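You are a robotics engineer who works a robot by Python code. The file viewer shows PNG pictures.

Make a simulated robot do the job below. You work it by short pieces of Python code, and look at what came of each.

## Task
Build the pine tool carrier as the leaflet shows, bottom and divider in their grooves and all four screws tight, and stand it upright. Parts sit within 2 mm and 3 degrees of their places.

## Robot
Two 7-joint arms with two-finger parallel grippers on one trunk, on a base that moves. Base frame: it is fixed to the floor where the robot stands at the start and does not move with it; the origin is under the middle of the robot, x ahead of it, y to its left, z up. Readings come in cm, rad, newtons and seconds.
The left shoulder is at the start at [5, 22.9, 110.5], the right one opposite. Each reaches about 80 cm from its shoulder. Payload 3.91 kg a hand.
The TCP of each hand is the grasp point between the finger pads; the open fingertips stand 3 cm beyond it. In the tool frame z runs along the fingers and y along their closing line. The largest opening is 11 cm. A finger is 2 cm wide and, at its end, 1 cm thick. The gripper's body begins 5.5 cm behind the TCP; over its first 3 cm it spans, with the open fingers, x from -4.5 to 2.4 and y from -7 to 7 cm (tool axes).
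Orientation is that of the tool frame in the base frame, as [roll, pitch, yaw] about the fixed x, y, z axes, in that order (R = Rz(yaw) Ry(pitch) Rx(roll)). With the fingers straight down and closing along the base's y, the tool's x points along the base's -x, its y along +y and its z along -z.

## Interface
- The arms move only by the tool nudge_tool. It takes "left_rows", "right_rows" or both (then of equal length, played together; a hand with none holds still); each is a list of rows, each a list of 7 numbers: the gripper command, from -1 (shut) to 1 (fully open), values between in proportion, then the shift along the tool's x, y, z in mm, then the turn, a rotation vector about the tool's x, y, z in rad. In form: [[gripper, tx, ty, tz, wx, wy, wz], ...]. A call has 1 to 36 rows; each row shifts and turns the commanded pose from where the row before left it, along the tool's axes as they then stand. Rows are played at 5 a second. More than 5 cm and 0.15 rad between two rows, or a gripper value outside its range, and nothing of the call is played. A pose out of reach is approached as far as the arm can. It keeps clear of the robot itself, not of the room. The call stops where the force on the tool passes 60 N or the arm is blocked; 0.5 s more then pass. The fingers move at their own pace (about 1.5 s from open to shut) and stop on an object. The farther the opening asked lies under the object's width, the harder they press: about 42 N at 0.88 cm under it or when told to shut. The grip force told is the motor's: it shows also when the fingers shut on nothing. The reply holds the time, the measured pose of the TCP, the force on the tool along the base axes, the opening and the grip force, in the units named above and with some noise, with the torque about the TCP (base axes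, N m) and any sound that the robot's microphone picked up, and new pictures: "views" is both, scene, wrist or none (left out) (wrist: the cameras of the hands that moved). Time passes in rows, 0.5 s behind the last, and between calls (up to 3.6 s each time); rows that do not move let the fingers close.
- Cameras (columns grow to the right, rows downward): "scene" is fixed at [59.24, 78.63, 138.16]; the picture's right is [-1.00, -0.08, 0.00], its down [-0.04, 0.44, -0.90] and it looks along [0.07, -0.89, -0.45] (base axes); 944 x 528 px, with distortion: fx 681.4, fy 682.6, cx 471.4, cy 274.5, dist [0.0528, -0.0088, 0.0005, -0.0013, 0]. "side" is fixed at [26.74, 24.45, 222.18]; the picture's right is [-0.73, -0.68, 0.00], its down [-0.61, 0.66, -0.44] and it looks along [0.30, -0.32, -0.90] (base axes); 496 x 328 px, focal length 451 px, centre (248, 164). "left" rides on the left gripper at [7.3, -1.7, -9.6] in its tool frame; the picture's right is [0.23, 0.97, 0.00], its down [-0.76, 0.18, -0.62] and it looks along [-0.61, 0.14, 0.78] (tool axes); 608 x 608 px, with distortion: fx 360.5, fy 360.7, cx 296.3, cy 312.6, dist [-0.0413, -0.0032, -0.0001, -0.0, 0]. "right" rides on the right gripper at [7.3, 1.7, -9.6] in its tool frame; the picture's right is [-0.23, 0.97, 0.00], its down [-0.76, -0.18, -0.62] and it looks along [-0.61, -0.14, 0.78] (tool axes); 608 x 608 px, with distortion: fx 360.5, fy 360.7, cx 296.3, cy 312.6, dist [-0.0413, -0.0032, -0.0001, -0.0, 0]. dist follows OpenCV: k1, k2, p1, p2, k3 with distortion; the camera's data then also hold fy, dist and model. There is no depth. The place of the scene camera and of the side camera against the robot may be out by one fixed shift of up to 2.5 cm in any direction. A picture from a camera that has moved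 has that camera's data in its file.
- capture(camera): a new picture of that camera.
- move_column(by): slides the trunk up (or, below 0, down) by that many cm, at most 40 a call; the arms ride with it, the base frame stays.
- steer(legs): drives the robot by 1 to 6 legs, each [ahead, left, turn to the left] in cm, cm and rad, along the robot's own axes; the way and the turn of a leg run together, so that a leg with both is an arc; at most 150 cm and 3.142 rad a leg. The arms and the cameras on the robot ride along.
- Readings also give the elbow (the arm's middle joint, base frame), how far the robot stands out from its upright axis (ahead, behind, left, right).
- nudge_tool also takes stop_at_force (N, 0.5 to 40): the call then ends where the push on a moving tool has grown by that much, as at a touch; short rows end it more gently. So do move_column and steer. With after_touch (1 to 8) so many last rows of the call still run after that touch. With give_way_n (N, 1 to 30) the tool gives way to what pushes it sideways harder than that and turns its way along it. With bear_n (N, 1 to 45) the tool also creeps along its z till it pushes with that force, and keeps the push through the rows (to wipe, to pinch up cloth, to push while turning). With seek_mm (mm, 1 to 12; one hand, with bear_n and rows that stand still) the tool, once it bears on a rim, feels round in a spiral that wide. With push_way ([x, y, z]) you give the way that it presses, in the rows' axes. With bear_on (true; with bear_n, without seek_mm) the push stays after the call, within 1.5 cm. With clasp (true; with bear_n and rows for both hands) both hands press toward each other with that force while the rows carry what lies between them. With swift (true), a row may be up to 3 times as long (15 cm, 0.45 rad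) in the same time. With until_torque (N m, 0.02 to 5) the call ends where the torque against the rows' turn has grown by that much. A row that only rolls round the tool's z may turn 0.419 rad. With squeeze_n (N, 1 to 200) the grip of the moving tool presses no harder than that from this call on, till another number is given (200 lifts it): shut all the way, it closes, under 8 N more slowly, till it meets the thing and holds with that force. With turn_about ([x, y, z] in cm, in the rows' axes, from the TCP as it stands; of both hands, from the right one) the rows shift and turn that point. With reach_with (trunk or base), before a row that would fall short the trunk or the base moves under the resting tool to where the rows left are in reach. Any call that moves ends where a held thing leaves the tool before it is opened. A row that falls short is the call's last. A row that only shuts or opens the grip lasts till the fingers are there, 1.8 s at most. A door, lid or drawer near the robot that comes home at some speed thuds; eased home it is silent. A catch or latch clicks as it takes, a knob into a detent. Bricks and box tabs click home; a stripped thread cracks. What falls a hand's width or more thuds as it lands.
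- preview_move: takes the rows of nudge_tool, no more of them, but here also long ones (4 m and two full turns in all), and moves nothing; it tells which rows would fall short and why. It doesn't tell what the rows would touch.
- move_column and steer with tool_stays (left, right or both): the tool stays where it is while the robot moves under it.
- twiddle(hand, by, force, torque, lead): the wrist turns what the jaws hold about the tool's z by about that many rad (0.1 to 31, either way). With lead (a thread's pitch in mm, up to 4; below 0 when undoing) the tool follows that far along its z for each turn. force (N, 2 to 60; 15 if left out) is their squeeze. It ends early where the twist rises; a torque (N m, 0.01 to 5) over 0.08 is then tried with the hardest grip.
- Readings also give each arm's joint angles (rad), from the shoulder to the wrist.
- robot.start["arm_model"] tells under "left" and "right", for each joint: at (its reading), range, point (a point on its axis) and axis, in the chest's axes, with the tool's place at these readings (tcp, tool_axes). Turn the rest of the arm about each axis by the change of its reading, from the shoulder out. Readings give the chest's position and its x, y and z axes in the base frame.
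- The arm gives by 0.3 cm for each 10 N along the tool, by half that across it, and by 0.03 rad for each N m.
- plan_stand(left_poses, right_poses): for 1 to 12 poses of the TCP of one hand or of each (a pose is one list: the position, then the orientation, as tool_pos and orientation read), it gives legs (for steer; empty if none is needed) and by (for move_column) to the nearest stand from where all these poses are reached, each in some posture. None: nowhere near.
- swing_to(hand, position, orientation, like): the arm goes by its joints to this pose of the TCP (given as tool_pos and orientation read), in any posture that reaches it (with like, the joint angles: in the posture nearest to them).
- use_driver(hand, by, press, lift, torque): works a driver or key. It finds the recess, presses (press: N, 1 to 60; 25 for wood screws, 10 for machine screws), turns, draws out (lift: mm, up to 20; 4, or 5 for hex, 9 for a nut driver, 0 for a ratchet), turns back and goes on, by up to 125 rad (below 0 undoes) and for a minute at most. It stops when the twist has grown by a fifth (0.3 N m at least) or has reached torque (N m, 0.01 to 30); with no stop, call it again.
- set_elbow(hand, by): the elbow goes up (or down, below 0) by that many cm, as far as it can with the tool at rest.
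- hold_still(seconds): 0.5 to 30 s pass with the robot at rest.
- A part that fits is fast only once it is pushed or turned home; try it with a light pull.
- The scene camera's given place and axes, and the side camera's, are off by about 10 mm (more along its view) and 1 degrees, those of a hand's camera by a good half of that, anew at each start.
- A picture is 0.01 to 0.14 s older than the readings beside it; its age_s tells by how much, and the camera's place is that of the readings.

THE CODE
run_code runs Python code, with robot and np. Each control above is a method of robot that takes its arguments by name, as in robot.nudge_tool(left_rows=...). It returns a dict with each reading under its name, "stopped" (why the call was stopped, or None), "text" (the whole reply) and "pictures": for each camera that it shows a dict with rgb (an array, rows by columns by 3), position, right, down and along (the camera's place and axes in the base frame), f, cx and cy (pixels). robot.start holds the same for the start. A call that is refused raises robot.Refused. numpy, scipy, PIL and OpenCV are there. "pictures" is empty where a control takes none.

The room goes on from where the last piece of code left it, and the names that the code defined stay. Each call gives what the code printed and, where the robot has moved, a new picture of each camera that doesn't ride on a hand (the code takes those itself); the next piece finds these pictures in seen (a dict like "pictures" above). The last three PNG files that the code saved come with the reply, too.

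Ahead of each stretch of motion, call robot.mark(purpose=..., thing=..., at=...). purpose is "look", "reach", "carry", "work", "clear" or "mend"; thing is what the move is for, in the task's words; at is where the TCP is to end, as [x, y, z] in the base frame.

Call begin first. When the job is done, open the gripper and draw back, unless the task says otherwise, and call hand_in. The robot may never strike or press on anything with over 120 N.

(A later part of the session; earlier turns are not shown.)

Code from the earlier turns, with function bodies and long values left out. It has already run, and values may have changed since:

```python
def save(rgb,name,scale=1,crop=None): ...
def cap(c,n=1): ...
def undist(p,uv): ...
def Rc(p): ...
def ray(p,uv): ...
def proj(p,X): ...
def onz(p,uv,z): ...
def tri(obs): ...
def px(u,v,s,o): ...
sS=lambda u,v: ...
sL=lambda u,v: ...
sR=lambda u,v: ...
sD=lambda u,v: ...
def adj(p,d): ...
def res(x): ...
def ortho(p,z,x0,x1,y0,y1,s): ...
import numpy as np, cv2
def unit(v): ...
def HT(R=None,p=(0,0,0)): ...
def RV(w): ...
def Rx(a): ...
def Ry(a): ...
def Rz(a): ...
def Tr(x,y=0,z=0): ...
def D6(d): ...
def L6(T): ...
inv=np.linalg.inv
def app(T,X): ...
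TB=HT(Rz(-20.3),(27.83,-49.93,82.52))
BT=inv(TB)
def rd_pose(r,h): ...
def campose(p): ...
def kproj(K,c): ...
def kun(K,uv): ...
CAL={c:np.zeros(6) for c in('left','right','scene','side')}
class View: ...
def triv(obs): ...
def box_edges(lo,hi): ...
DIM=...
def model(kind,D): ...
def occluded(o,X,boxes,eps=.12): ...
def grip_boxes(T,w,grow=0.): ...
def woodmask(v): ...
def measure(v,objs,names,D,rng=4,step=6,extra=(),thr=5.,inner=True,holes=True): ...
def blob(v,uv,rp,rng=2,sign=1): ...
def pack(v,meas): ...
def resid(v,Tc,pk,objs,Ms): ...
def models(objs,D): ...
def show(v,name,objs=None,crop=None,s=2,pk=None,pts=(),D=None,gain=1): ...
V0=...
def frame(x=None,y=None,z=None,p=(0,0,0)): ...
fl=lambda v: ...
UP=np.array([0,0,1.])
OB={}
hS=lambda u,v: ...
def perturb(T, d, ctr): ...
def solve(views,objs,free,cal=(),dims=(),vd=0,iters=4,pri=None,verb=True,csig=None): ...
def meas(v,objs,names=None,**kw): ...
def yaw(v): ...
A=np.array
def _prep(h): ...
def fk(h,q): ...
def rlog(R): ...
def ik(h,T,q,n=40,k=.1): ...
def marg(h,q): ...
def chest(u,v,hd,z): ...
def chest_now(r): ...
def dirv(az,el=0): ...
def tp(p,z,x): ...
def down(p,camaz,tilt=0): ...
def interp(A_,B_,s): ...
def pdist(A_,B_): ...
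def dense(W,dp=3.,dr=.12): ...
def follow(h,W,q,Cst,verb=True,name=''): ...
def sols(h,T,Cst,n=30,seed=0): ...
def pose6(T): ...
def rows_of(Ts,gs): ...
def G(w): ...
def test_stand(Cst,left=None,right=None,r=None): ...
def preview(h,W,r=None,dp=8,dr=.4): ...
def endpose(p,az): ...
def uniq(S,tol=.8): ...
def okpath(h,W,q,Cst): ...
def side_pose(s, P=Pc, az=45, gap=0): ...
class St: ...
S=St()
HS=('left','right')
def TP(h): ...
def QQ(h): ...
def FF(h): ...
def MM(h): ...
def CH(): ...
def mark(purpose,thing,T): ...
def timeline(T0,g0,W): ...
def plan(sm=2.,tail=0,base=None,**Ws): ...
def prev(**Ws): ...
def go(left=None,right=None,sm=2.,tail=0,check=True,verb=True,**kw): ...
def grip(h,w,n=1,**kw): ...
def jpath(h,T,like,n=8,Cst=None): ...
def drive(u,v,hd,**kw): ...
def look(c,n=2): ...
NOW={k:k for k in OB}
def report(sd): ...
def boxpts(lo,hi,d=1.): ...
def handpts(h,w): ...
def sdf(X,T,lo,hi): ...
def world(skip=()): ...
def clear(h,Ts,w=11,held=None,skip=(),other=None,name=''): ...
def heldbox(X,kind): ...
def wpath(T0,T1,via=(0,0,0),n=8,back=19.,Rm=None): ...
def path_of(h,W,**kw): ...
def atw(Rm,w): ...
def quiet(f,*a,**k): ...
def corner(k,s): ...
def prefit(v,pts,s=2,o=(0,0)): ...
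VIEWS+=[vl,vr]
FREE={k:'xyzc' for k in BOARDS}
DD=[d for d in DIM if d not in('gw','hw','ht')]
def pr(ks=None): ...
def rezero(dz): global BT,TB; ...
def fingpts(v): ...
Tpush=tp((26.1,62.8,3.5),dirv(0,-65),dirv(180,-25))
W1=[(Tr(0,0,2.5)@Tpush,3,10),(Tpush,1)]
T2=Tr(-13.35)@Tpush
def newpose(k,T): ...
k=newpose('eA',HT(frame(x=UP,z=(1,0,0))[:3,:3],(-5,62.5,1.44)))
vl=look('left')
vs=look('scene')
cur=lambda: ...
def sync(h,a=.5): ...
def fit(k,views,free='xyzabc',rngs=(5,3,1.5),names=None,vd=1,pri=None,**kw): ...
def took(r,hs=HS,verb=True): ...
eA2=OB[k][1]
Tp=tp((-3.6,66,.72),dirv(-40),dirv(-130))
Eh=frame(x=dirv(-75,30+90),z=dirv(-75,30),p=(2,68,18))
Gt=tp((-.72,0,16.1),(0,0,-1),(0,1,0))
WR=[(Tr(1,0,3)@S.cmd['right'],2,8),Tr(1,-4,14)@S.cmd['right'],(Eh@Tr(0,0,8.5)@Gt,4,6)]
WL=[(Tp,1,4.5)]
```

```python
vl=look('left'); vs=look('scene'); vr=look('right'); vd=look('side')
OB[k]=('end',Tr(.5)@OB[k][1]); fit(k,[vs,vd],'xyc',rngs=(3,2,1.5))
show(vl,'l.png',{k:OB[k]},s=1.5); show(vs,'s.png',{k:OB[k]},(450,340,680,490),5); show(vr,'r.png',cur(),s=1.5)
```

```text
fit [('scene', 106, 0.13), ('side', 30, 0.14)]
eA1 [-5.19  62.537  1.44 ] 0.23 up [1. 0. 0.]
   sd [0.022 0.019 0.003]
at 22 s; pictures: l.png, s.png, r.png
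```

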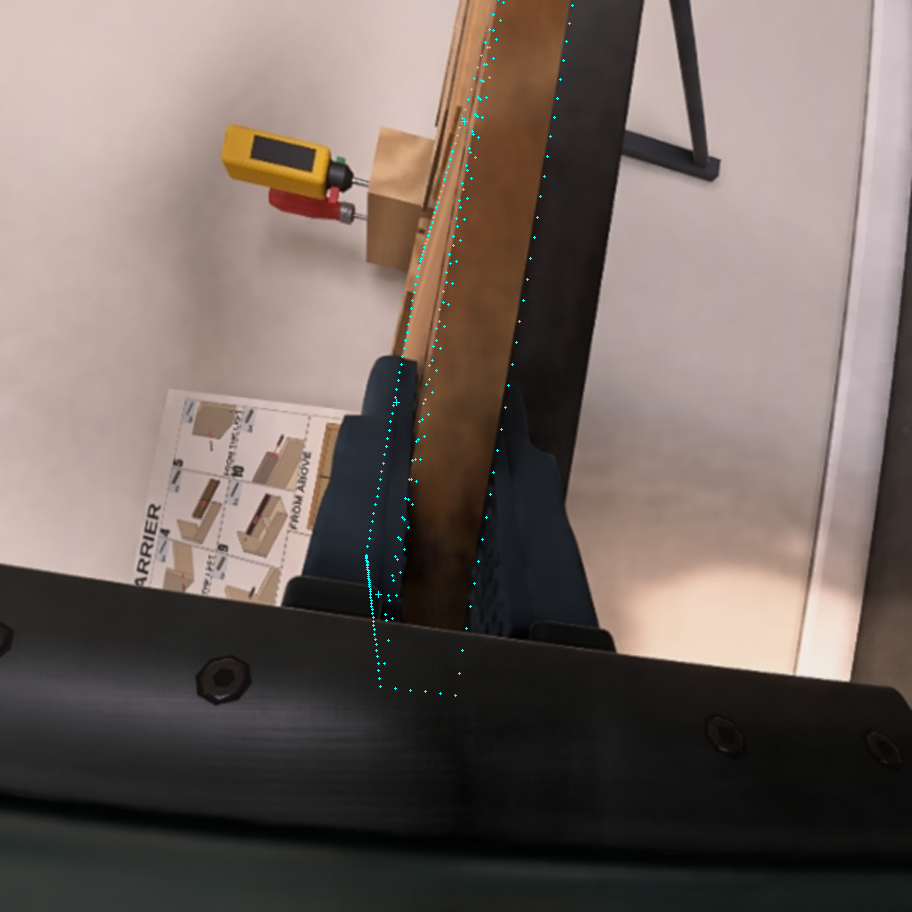

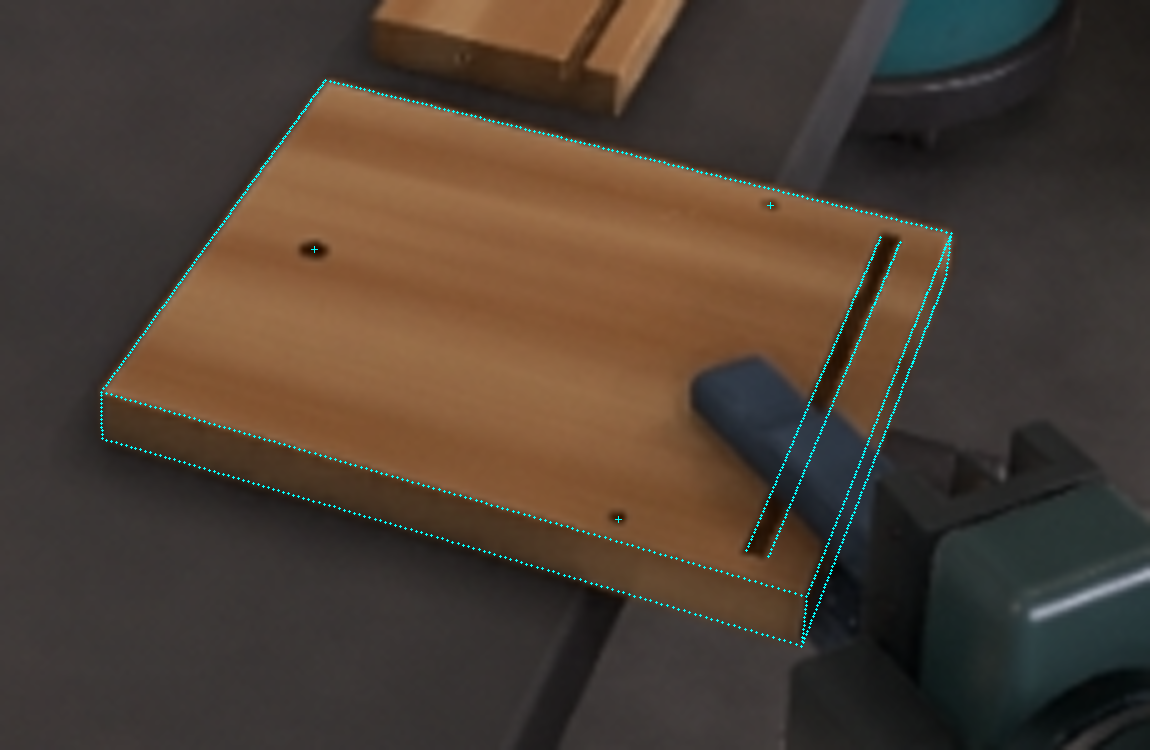

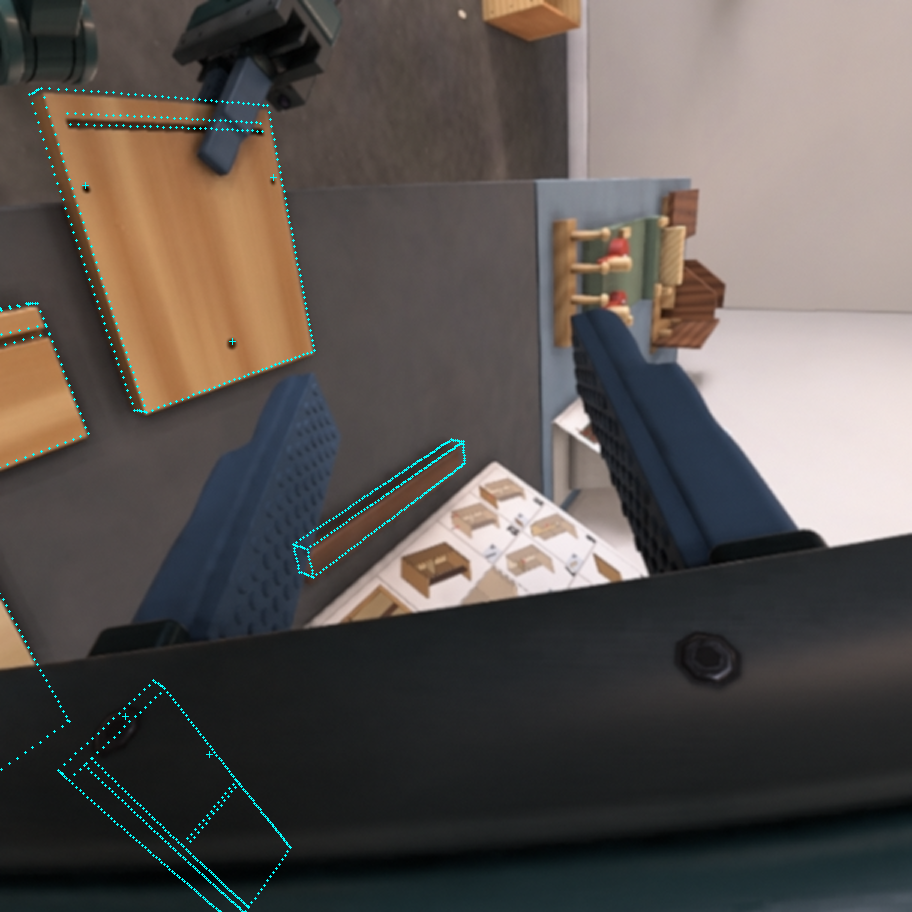

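```python
FREE[k]='xyc'; FREE[k]='xyzc'
VIEWS.pop()  # the level view with the poor match
vr.keys=[k,'sA']; vs.keys=[k]; vd.keys=[k]
for v in(vr,vs,vd): meas(v,OB,rng=4,thr=3,step=6)
VIEWS+=[vr,vs,vd]; DD=[d for d in DD if d!='bt']
def ba(rngs=(1.5,),dims=None,verb=True):
    sd=solve(VIEWS,OB,FREE,cal=CAL,dims=DD if dims is None else dims,vd=1,iters=3,verb=False)
    for rng in rngs:
        for v in VIEWS:
            if not getattr(v,'frozen',0): meas(v,OB,[q for q in v.keys if q in FREE],rng=rng,thr=3,step=6)
        sd=solve(VIEWS,OB,FREE,cal=CAL,dims=DD if dims is None else dims,vd=1,iters=3,verb=verb)
    if verb: report(sd)
ba((2,1.5)); pr(list(FREE)); print([np.round(v.d,3) for v in VIEWS[-3:-2]])
sync('left'); sync('right')
X=inv(S.cmd['left'])@OB[k][1]; print(X)
WL=[(Tr(0,0,2)@S.cmd['left'],1.5),Tr(2,0,8)@S.cmd['left'],Eh@inv(X)]
clear('left',path_of('left',WL),1.5,heldbox(X,'end'),skip=['eA'],other=([TP('right')],6.5)); prev(left=WL+[Eh@inv(X)@Tr(0,0,-7)])
```

```text
fit [('scene', 314, 0.08), ('side', 104, 0.07), ('left', 416, 0.16), ('right', 205, 0.1), ('left', 358, 0.1), ('right', 339, 0.1), ('left', 153, 0.3), ('right', 260, 0.08), ('right', 196, 0.1), ('scene', 91, 0.12), ('side', 27, 0.12)]
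fit [('scene', 315, 0.09), ('side', 104, 0.06), ('left', 408, 0.16), ('right', 206, 0.1), ('left', 356, 0.09), ('right', 340, 0.1), ('left', 157, 0.29), ('right', 263, 0.08), ('right', 196, 0.1), ('scene', 91, 0.11), ('side', 27, 0.11)]
{'W': (15.09, 0.03), 'H': (17.6, 0.03), 't': (1.44, 0.01), 'L': (27.0, 0.05), 'Hs': (7.5, 0.02), 'g0': (1.14, 0.01), 'g1': (1.64, 0.01), 'gw': (6.6, 0.0), 'sh': (4.63, 0.02), 'sy': (6.79, 0.02), 'dh': (14.96, 0.03), 'bl': (28.2, 0.05), 'bw': (13.16, 0.1), 'bt': (0.4, 0.0), 'dl': (12.96, 0.15), 'dH': (5.93, 0.05), 'dg': (0.26, 0.02), 'dx': (-0.0, 0.03), 'hw': (3.0, 0.0), 'ht': (1.8, 0.0)}
left [ 0.01  -0.183  0.333 -0.001  0.008 -0.   ] [0.072 0.099 0.099 0.002 0.001 0.001]
right [ 0.109  0.126  1.19   0.006 -0.008  0.003] [0.087 0.082 0.09  0.001 0.001 0.001]
scene [ 1.216  1.108  0.424 -0.003 -0.     0.01 ] [0.204 0.165 0.19  0.001 0.002 0.001]
side [-0.535  0.419  1.304 -0.001 -0.002  0.007] [0.818 0.745 0.313 0.005 0.005 0.002]
eA [ 7.743 62.338  1.363] 1.78 up [1. 0. 0.]
eB [33.543 14.634  1.427] -5.78 up [1. 0. 0.]
sA [ 5.102 37.92   0.634] 90.13 up [0. 1. 0.]
sB [46.096 44.323  0.594] -171.2 up [0. 1. 0.]
bot [21.787 29.828  1.302] 88.82 up [0. 0. 1.]
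div [20.428  7.15   1.321] 74.36 up [1. 0. 0.]
eA1 [-5.044 62.716  1.372] -0.09 up [1. 0. 0.]
[array([ 0.041,  0.016, -0.012, -0.   ,  0.   ,  0.   ])]
[[ 0.001  0.766 -0.643  3.455]
 [-1.     0.    -0.001 -0.654]
 [-0.001  0.643  0.766  0.952]
 [ 0.     0.     0.     1.   ]]
clear left  [('held', 'table', -0.1, 0), ('fing', 'table', 0.6, 0), ('body', 'table', 2.6, 5), ('held', 'other1', 3.4, 12), ('held', 'sA', 3.7, 0)]
preview 17 rows: every row is in reach
at 22 s; pictures: scene, side
```

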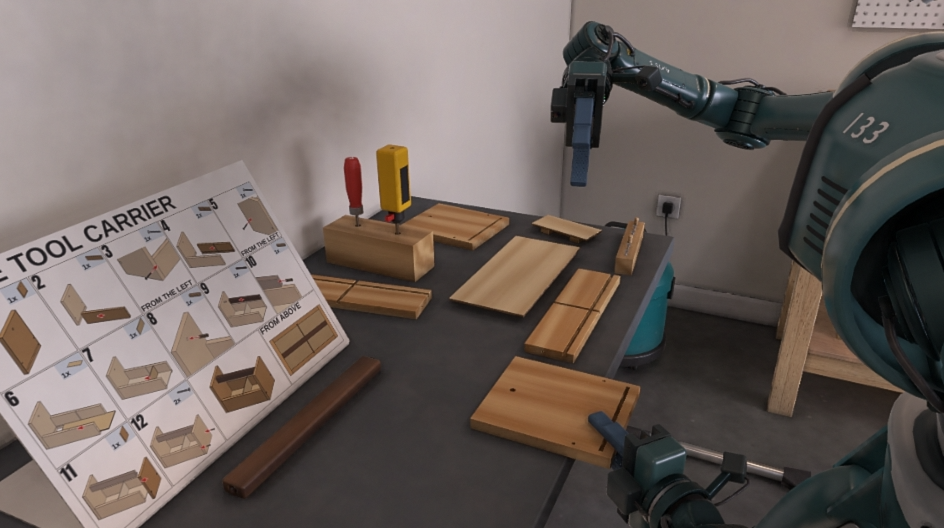

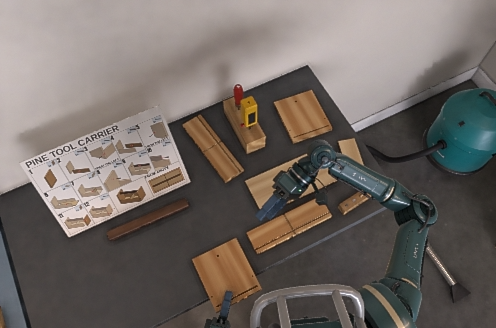

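```python
X[1,3]=-.74
WL=[(Tr(0,0,2)@S.cmd['left'],1.5),Tr(2,0,9)@S.cmd['left'],Eh@inv(X)]
mark('carry','first end board',Eh@inv(X)); go(left=WL,tail=1)
k=newpose('eA',TP('left')@X)
vr=look('right'); vs=look('scene'); vr.keys=[k]; vs.keys=[k]
T0=OB[k][1]; fit(k,[vr,vs]); print(L6(inv(T0)@OB[k][1]),L6(inv(Eh)@OB[k][1]))
show(vr,'r.png',{k:OB[k]},s=1.5,pk=vr.pk); show(vs,'s.png',{k:OB[k]},(450,50,780,350),3)
```

```text
preview 16 rows: every row is in reach
L [ 5.43 67.3  18.04] err [-0.15  0.07 -0.06] [ 0.    -0.003  0.002] F [-0.3 -0.6 -1.9] M [ 0.16 -0.02 -0.02] w 1.47 42.4 q [ 0.71  0.6  -1.    1.4  -0.26  1.5   2.63]
fit [('right', 185, 0.26), ('scene', 133, 0.09)]
eA2 [ 1.718 67.904 17.988] -74.91 up [ 0.866 -0.007  0.5  ]
   sd [0.02  0.054 0.027 0.001 0.001 0.002]
[-0.004  0.165  0.13   0.001 -0.001  0.005] [-0.02   0.297  0.012  0.001 -0.     0.009]
at 26 s; pictures: scene, side, r.png, s.png
```

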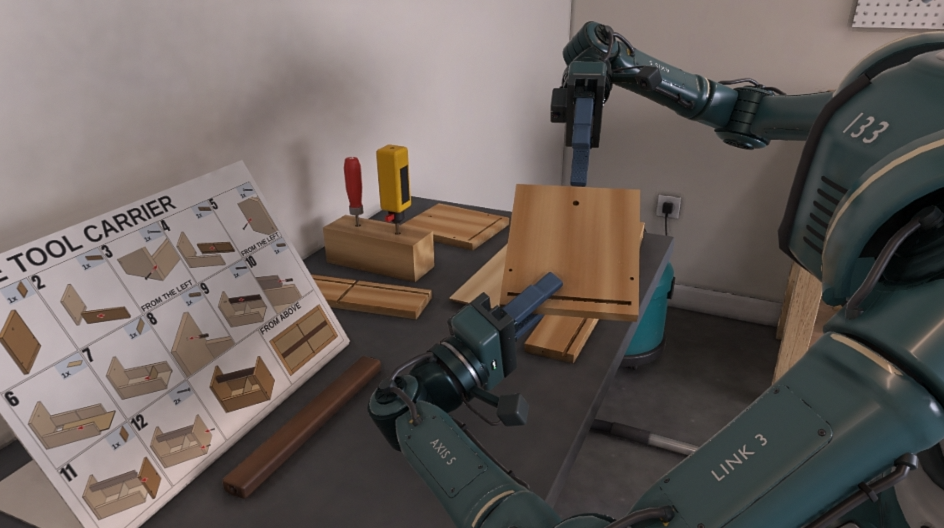

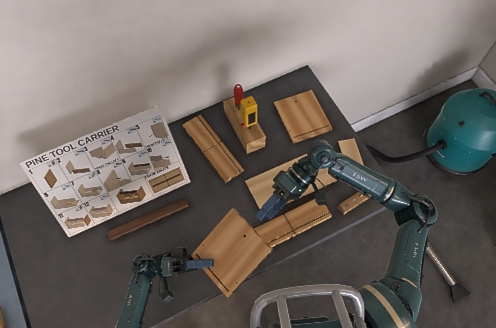

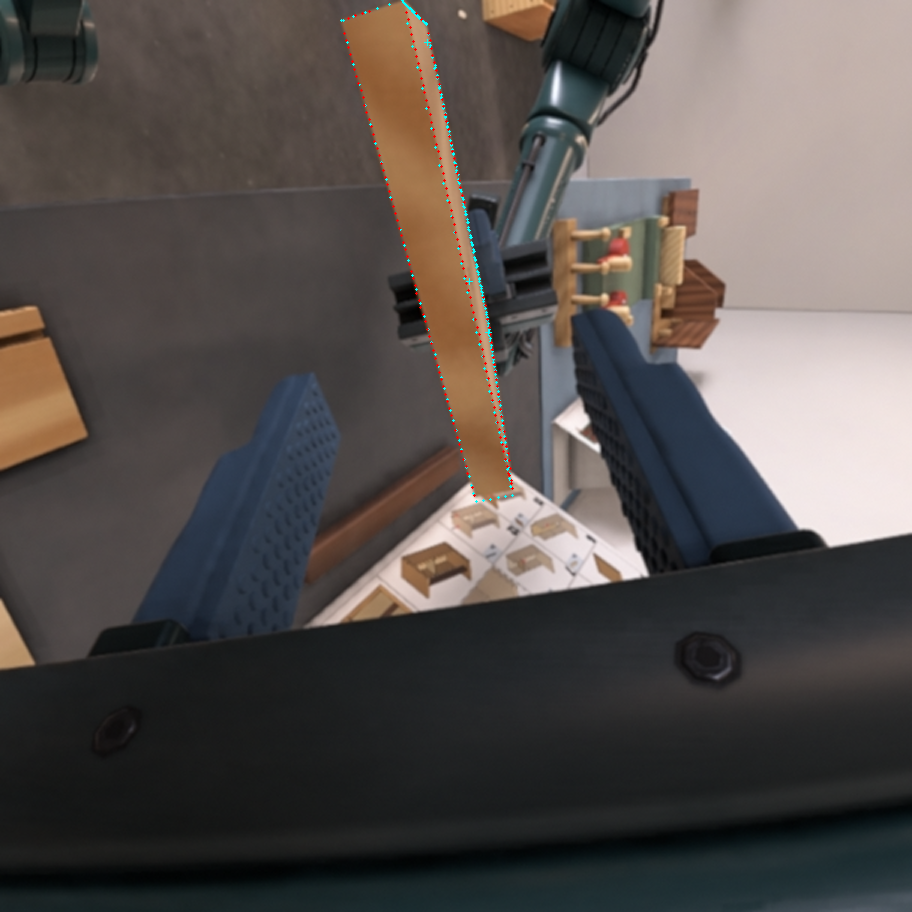

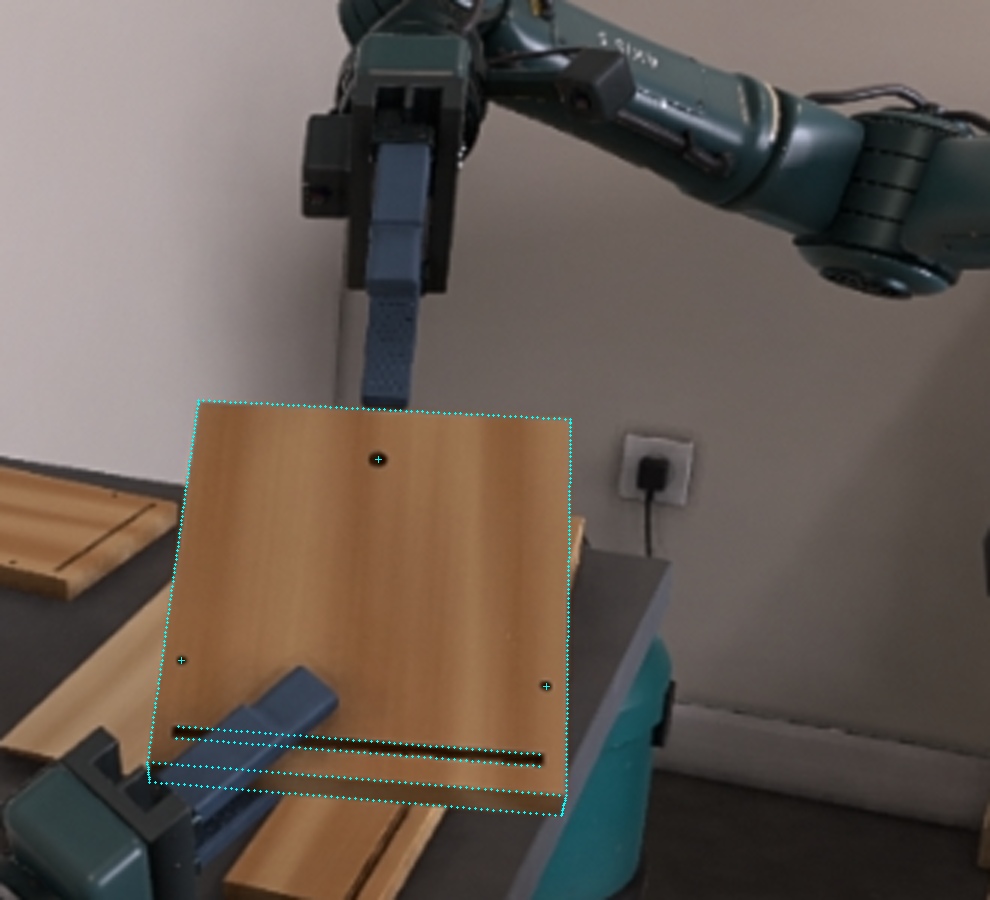

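```python
FREE[k]='xyzabc'; VIEWS+=[vr,vs]
sync('right',.8); sync('left')
Eh=OB[k][1]; T=Eh@Gt
mark('reach','first end board',T); go(right=[(T,2,4)])
grip('right',0); print(L6(inv(Eh)@TP('right'))[:3])
XA=inv(TP('right'))@Eh; XA[1,3]=np.sign(XA[1,3])*.73; print(XA)
Pc=A([3.,62,0]); AZ=48; d=dirv(AZ); y=dirv(AZ+90); EA=endpose(Pc+d*1.45,AZ)
def side_pose(s,E=None,gap=0,dy=0):  # s=-1 right, +1 left; E: the end's frame (inner face)
    return (EA if E is None else E)@Tr(DIM['L']/2+gap,s*DIM['sy']+dy,0)@HT(Rz(0 if s<0 else 180))
def sidehand(p,az=90,el=45): return frame(y=dirv(az,el+90),z=dirv(az,el),p=p)
Sh=sidehand((10,44,25)); Gs=lambda x,g2=-1,z=4.63: tp((x,0,z),(0,0,-1),(g2,0,0))
L1=S.cmd['left']@Tr(0,0,-7); Lw=Tr(0,12,0)@Sh@Tr(0,0,8)@Gs(2)
WL=[(L1,3,5),Tr(0,6,8)@interp(L1,Lw,.3)@Tr(0,0,-3),Tr(0,4,3)@interp(L1,Lw,.7),Lw]
WR=[Tr(0,0,6)@EA@inv(XA),(Tr(0,0,.8)@EA@inv(XA),2)]
prev(left=WL+[Sh@Tr(0,0,8)@Gs(2),Sh@Gs(2)]); prev(right=WR)
clear('left',path_of('left',WL),5,other=([TP('right')],1.5))
clear('right',path_of('right',WR),1.5,heldbox(XA,'end'),skip=['eA'],other=([Lw],5))
```

```text
preview 7 rows: every row is in reach
R [ 5.48 54.36 25.44] err [0.04 0.26 0.03] [ 0.001  0.012 -0.001] F [ 0.6  0.5 -0.2] M [ 0.01  0.   -0.02] w 4.01 0.1 q [ 1.08  0.78 -0.93  1.9  -1.03  1.22 -2.45]
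STOP: None {'left_mean force': [0.11, 0.36, -1.32], 'right_mean force': [0.03, -0.26, -0.09]}
R [ 5.48 54.35 25.4 ] err [ 0.03  0.25 -0.01] [-0.002  0.011  0.009] F [-0.1 -0.9 -0.3] M [-0.12 -0.02  0.04] w 1.48 42.1 q [ 1.08  0.78 -0.94  1.89 -1.03  1.23 -2.45]
[-0.617 -0.095 15.89 ]
[[ 0.005  1.     0.013 -0.105]
 [ 1.    -0.005  0.001  0.73 ]
 [ 0.001  0.013 -1.    15.891]
 [ 0.     0.     0.     1.   ]]
preview 30 rows: every row is in reach
preview 16 rows: every row is in reach
clear left  [('fing', 'eA', 0.4, 5), ('body', 'eA', 1.8, 0), ('body', 'table', 2.0, 3)]
clear right  [('body', 'other0', -1.7, 13), ('body', 'other4', -0.7, 13), ('body', 'other2', -0.5, 13), ('body', 'other3', -0.5, 14), ('body', 'other1', -0.4, 13)]
at 28 s; pictures: scene, side
```

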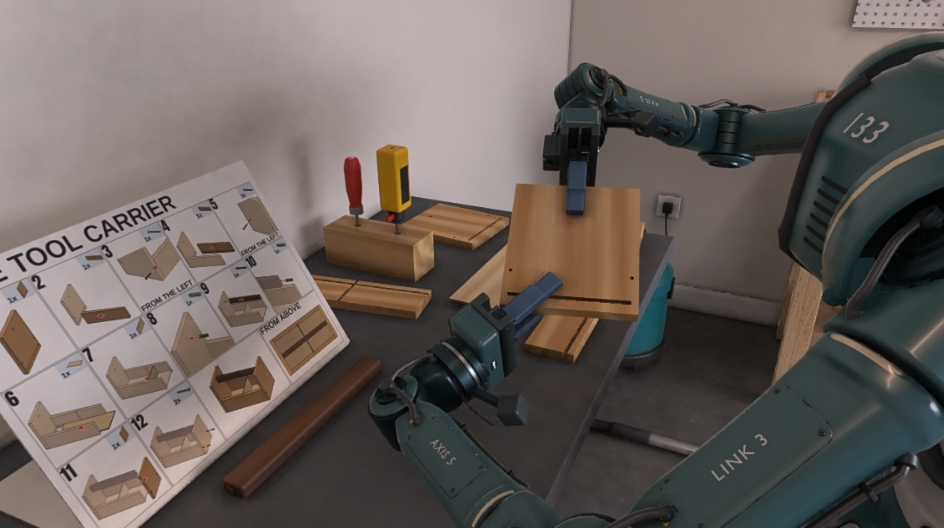

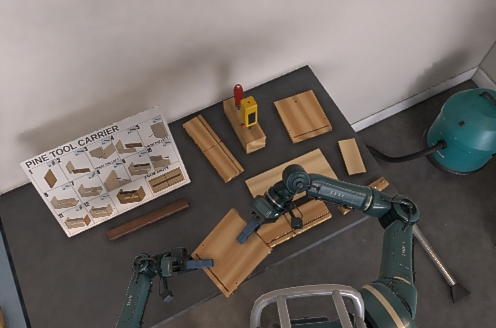

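```python
XA=inv(TP('right'))@Eh; XA=HT(Rz(0)@frame(x=(0,1,0),z=(XA[0,2],0,XA[2,2]))[:3,:3],(XA[0,3],.73,XA[2,3])); print(XA)
L1=S.cmd['left']@Tr(0,0,-8); Lw=Tr(0,28,-2)@Sh@Tr(0,0,8)@Gs(2)
WL=[(Tr(0,0,1)@L1,3,5),Tr(0,6,8)@interp(L1,Lw,.3)@Tr(0,0,-2),Tr(0,3,3)@interp(L1,Lw,.7),Lw]
WR=[Tr(0,0,6)@EA@inv(XA),(Tr(0,0,.7)@EA@inv(XA),2)]
prev(left=WL+[Sh@Tr(0,0,8)@Gs(2),Sh@Gs(2)])
clear('left',path_of('left',WL),5,other=([TP('right')],1.5))
clear('right',path_of('right',WR),1.5,heldbox(XA,'end'),skip=['eA'],other=([Lw],5))
mark('clear','first end board',Lw)
grip('left',5); go(left=WL)
mark('carry','first end board',EA@inv(XA)); go(right=WR,tail=1)
k=newpose('eA',TP('right')@XA)
vr=look('right'); vs=look('scene'); vl=look('left')
show(vr,'r.png',cur(),s=1.5); show(vs,'s.png',cur(),(450,200,780,480),3); show(vl,'l.png',cur(),s=1.5)
```

```text
[[ 0.     1.     0.013 -0.105]
 [ 1.     0.     0.     0.73 ]
 [ 0.     0.013 -1.    15.891]
 [ 0.     0.     0.     1.   ]]
preview 35 rows: left hand would fall short: row 9, 10 (row 9: joint 6 at its end (1 is at the shoulder); short by 0.6 cm and 0.035 rad; another posture of the arm reaches the last pose; with reach_with the robot looks for a place from which the rows are in reach)
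clear left  [('fing', 'eA', 1.0, 3), ('body', 'eA', 1.8, 0), ('body', 'table', 2.4, 3)]
clear right  [('held', 'table', 0.7, 16), ('held', 'sA', 5.5, 16)]
STOP: None {'left_mean force': [0.21, 0.23, -0.08], 'right_mean force': [0.01, -0.16, 0.09]}
L [ 5.45 67.31 18.09] err [-0.06  0.04  0.02] [-0.006 -0.003  0.001] F [ 0.6 -0.5  0.8] M [ 0.02  0.02 -0.01] w 4.98 0.0 q [ 0.71  0.6  -1.    1.4  -0.26  1.5   2.63]
preview 25 rows: left hand would fall short: row 9, 10 (row 9: joint 6 at its end (1 is at the shoulder); short by 0.8 cm and 0.035 rad; another posture of the arm reaches the last pose; with reach_with the robot looks for a place from which the rows are in reach)
Traceback (most recent call last):
  File "code30", line 10, in <module>
    grip('left',5); go(left=WL)
                    ~~^^^^^^^^^
RuntimeError: out of reach
at 29 s; pictures: scene, side
```

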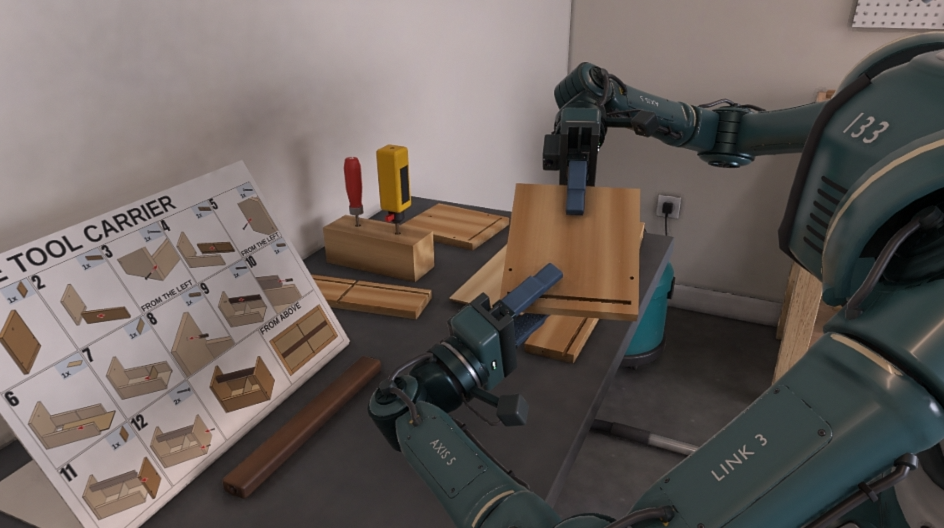

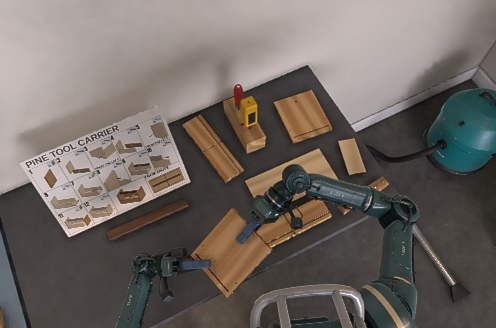

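```python
Sh=sidehand((12,43,25),110)
Lw=Tr(-8,30,-2)@Sh@Tr(0,0,8)@Gs(2); print(Lw[:3,3])
WL=[(Tr(0,0,1)@L1,3,5),Tr(-1,4,6)@interp(L1,Lw,.3),Tr(0,2,3)@interp(L1,Lw,.7),Lw]
ok=prev(left=WL+[Sh@Tr(0,0,8)@Gs(2),Sh@Gs(2)])
clear('left',path_of('left',WL),5,other=([TP('right')],1.5))
clear('right',path_of('right',WR),1.5,heldbox(XA,'end'),skip=['eA'],other=([Lw],5))
```

```text
[-0.934 80.708 31.931]
preview 35 rows: left hand would fall short: row 33, 34, 35 (row 33: the arm would meet the other arm; short by 1.6 cm and 0.0 rad; the last pose is in reach with the trunk moved by 5.0 cm; with reach_with the robot looks for a place from which the rows are in reach)
clear left  [('fing', 'eA', 1.1, 3), ('body', 'eA', 1.8, 0), ('body', 'table', 2.4, 3)]
clear right  [('held', 'table', 0.7, 16), ('body', 'other3', 4.2, 13), ('body', 'other4', 5.4, 13), ('held', 'sA', 5.5, 16)]
at 29 s; pictures: scene, side
```

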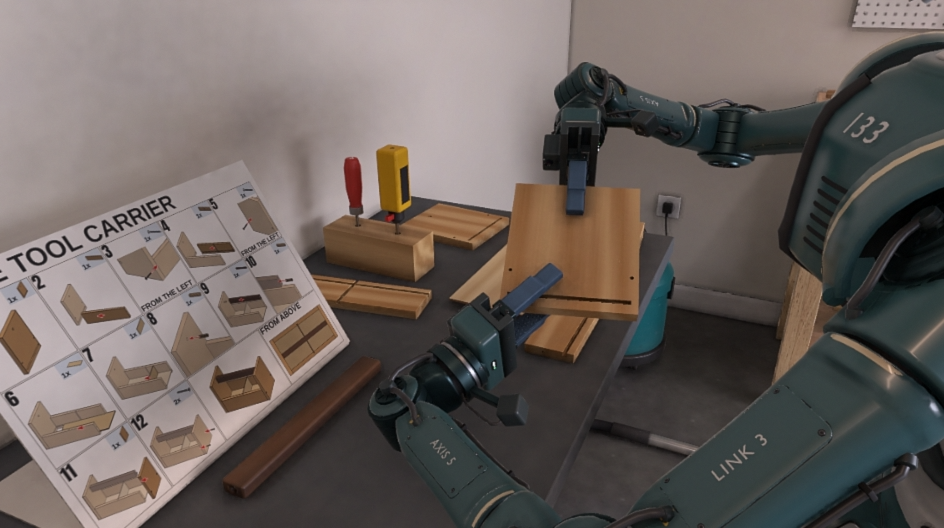

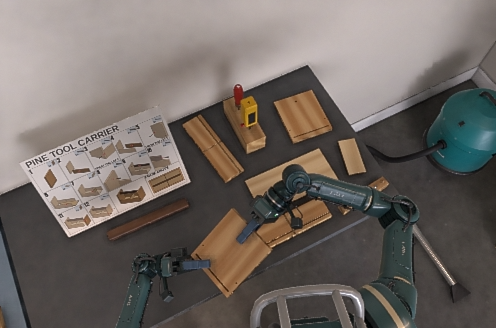

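```python
Lw=Tr(0,3,0)@Lw
WL=[(Tr(0,0,.5)@L1,3,5),Tr(-1,4,6)@interp(L1,Lw,.3),Tr(0,2,3)@interp(L1,Lw,.7),Lw]
mark('clear','first end board',Lw); go(left=WL)
mark('carry','first end board',EA@inv(XA)); go(right=WR,tail=1)
k=newpose('eA',TP('right')@XA)
vr=look('right'); vs=look('scene'); vl=look('left')
show(vr,'r.png',cur(),s=1.5); show(vs,'s.png',cur(),(450,200,780,480),3); show(vl,'l.png',cur(),s=1.5)
```

```text
preview 25 rows: every row is in reach
L [-0.84 83.62 31.81] err [ 0.09 -0.09 -0.12] [-0.008 -0.003 -0.005] F [-1.   0.1  0.5] M [-0.01 -0.01 -0.01] w 4.98 0.1 q [ 0.53  1.73 -0.19  2.28 -0.81  1.06  0.95]
preview 16 rows: every row is in reach
R [ 3.36 62.54 16.6 ] err [-0.19  0.07  0.01] [0.003 0.012 0.005] F [ 0.7 -0.4  0.7] M [ 0.    0.02 -0.04] w 1.46 42.5 q [ 1.55  0.22 -1.53  1.78 -1.56  1.6  -0.85]
at 39 s; pictures: scene, side, r.png, s.png, l.png
```

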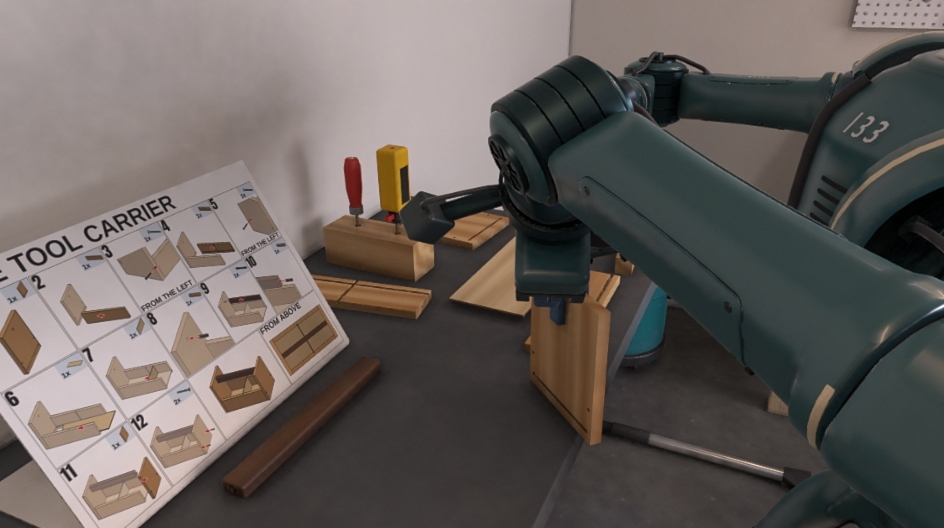

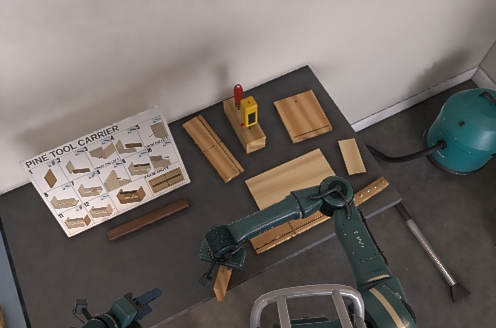

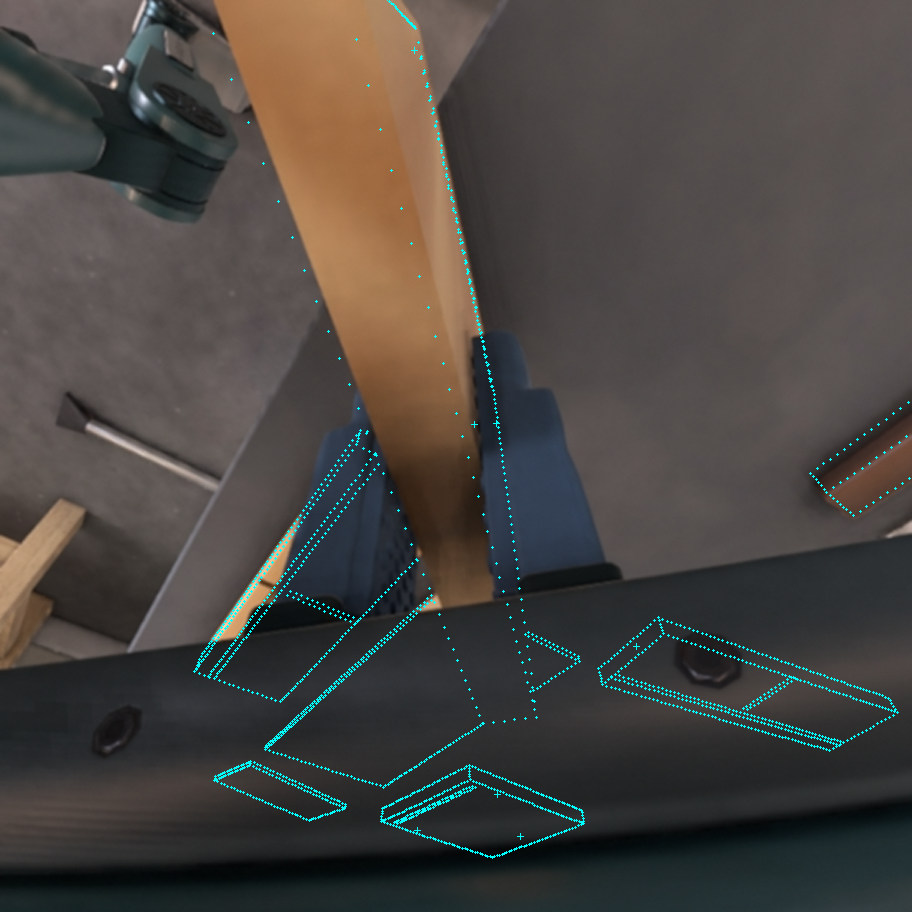

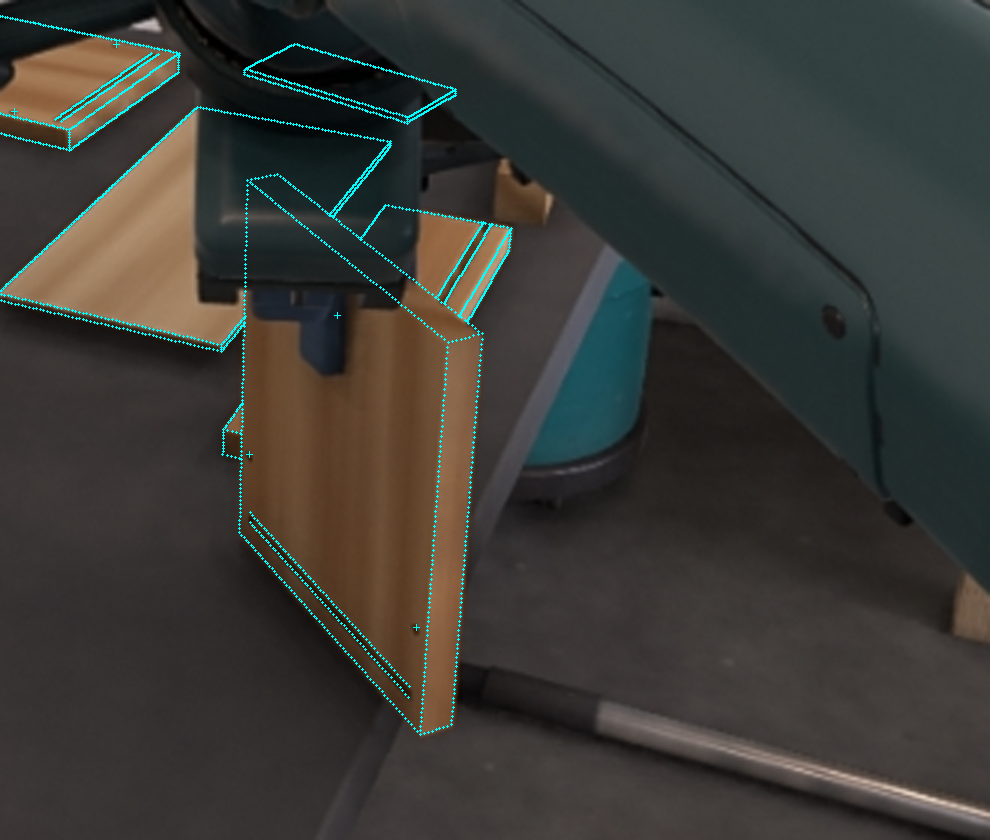

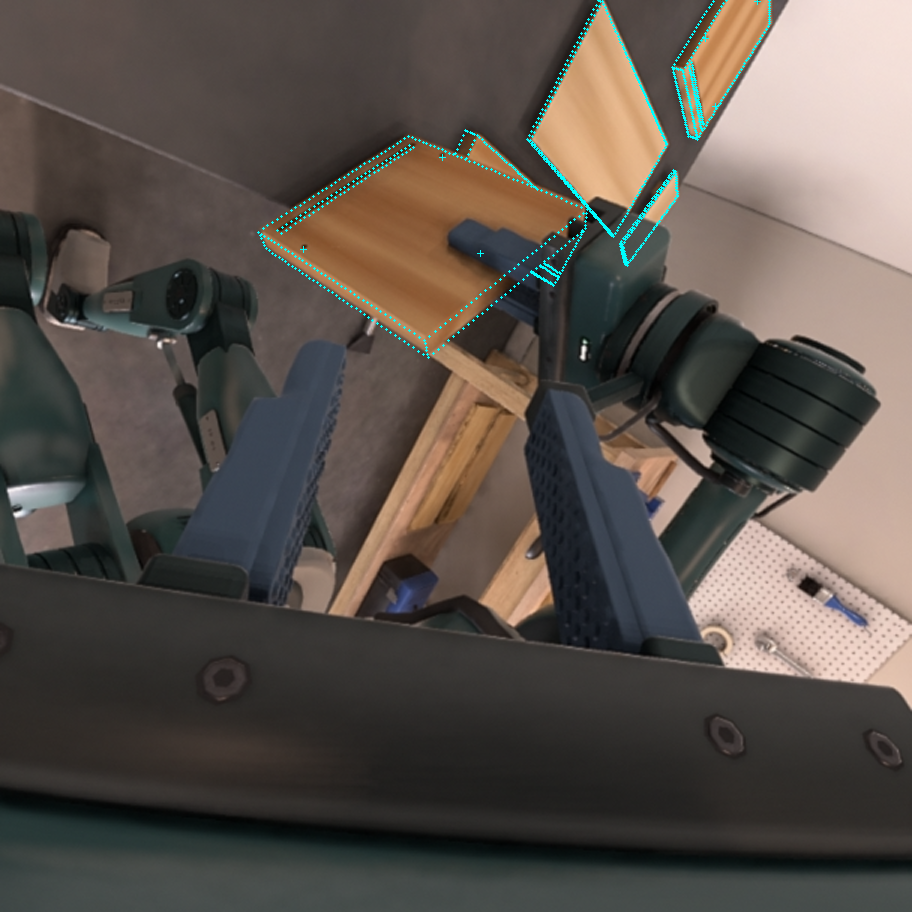

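```python
vr.keys=[k]; vs.keys=[k]; vl.keys=[k,'bot','eB','sA']
vs.extra+= [(TP('left'),A([-4.5,-4.5,-24.]),A([4.5,4.5,-5]))]
vl.extra+= [(TP('right'),A([-4.5,-4.5,-24.]),A([4.5,4.5,-5]))]
fit(k,[vs,vl]); print(inv(TP('right'))@OB[k][1])
meas(vr,OB,rng=14,thr=4,step=6,inner=False); meas(vl,OB,rng=3,thr=3,step=6)
FREE[k]='xyzabc'; VIEWS+=[vr,vs,vl]; ba((4,2,1.5)); print(inv(TP('right'))@OB[k][1], vr.d, vl.d); pr([k])
show(vr,'r.png',{k:OB[k]},(100,0,450,420),2.5,pk=vr.pk)
```

```text
fit [('scene', 76, 0.16), ('left', 115, 0.16)]
eA3 [ 3.611 63.075  0.485] 48.38 up [-0.005  0.014  1.   ]
   sd [0.028 0.085 0.064 0.003 0.002 0.002]
[[ 0.002  1.     0.01  -0.217]
 [ 1.    -0.002 -0.001  0.655]
 [-0.001  0.01  -1.    16.111]
 [ 0.     0.     0.     1.   ]]
fit [('scene', 299, 0.1), ('side', 103, 0.05), ('left', 402, 0.18), ('right', 197, 0.1), ('left', 352, 0.1), ('right', 325, 0.09), ('left', 154, 0.26), ('right', 266, 0.12), ('right', 197, 0.13), ('scene', 90, 0.11), ('side', 27, 0.14), ('right', 153, 0.1), ('scene', 113, 0.09), ('right', 127, 0.07), ('scene', 62, 0.11), ('left', 162, 0.09)]
fit [('scene', 313, 0.1), ('side', 104, 0.05), ('left', 405, 0.18), ('right', 202, 0.11), ('left', 352, 0.11), ('right', 334, 0.09), ('left', 151, 0.19), ('right', 267, 0.12), ('right', 196, 0.12), ('scene', 91, 0.11), ('side', 27, 0.14), ('right', 154, 0.11), ('scene', 110, 0.09), ('right', 128, 0.07), ('scene', 62, 0.1), ('left', 163, 0.08)]
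fit [('scene', 314, 0.1), ('side', 104, 0.05), ('left', 402, 0.18), ('right', 202, 0.11), ('left', 350, 0.1), ('right', 332, 0.09), ('left', 151, 0.19), ('right', 260, 0.11), ('right', 196, 0.12), ('scene', 91, 0.11), ('side', 27, 0.14), ('right', 154, 0.11), ('scene', 110, 0.09), ('right', 127, 0.08), ('scene', 62, 0.1), ('left', 166, 0.08)]
{'W': (15.06, 0.02), 'H': (17.57, 0.03), 't': (1.49, 0.01), 'L': (26.98, 0.04), 'Hs': (7.48, 0.01), 'g0': (1.12, 0.01), 'g1': (1.63, 0.01), 'gw': (6.6, 0.0), 'sh': (4.61, 0.02), 'sy': (6.77, 0.02), 'dh': (14.94, 0.03), 'bl': (28.16, 0.05), 'bw': (13.16, 0.1), 'bt': (0.4, 0.0), 'dl': (12.99, 0.15), 'dH': (5.92, 0.05), 'dg': (0.26, 0.02), 'dx': (0.0, 0.03), 'hw': (3.0, 0.0), 'ht': (1.8, 0.0)}
left [-0.014 -0.085  0.348 -0.     0.007 -0.   ] [0.052 0.064 0.067 0.001 0.001 0.001]
right [ 0.117  0.184  1.264  0.005 -0.008  0.004] [0.055 0.054 0.053 0.001 0.001 0.001]
scene [ 1.053  1.091  0.468 -0.002  0.001  0.01 ] [0.123 0.108 0.149 0.001 0.001 0.001]
side [-0.457  0.469  1.382 -0.    -0.003  0.007] [0.816 0.733 0.307 0.005 0.005 0.002]
[[-0.002  1.     0.011 -0.08 ]
 [ 1.     0.002  0.004  0.832]
 [ 0.004  0.011 -1.    15.88 ]
 [ 0.     0.     0.     1.   ]] [ 0.004  0.01   0.052 -0.     0.    -0.   ] [-0.016 -0.009 -0.036  0.    -0.    -0.   ]
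eA3 [ 3.631 63.296  0.719] 48.14 up [-0.009  0.013  1.   ]
at 39 s; pictures: r.png
```

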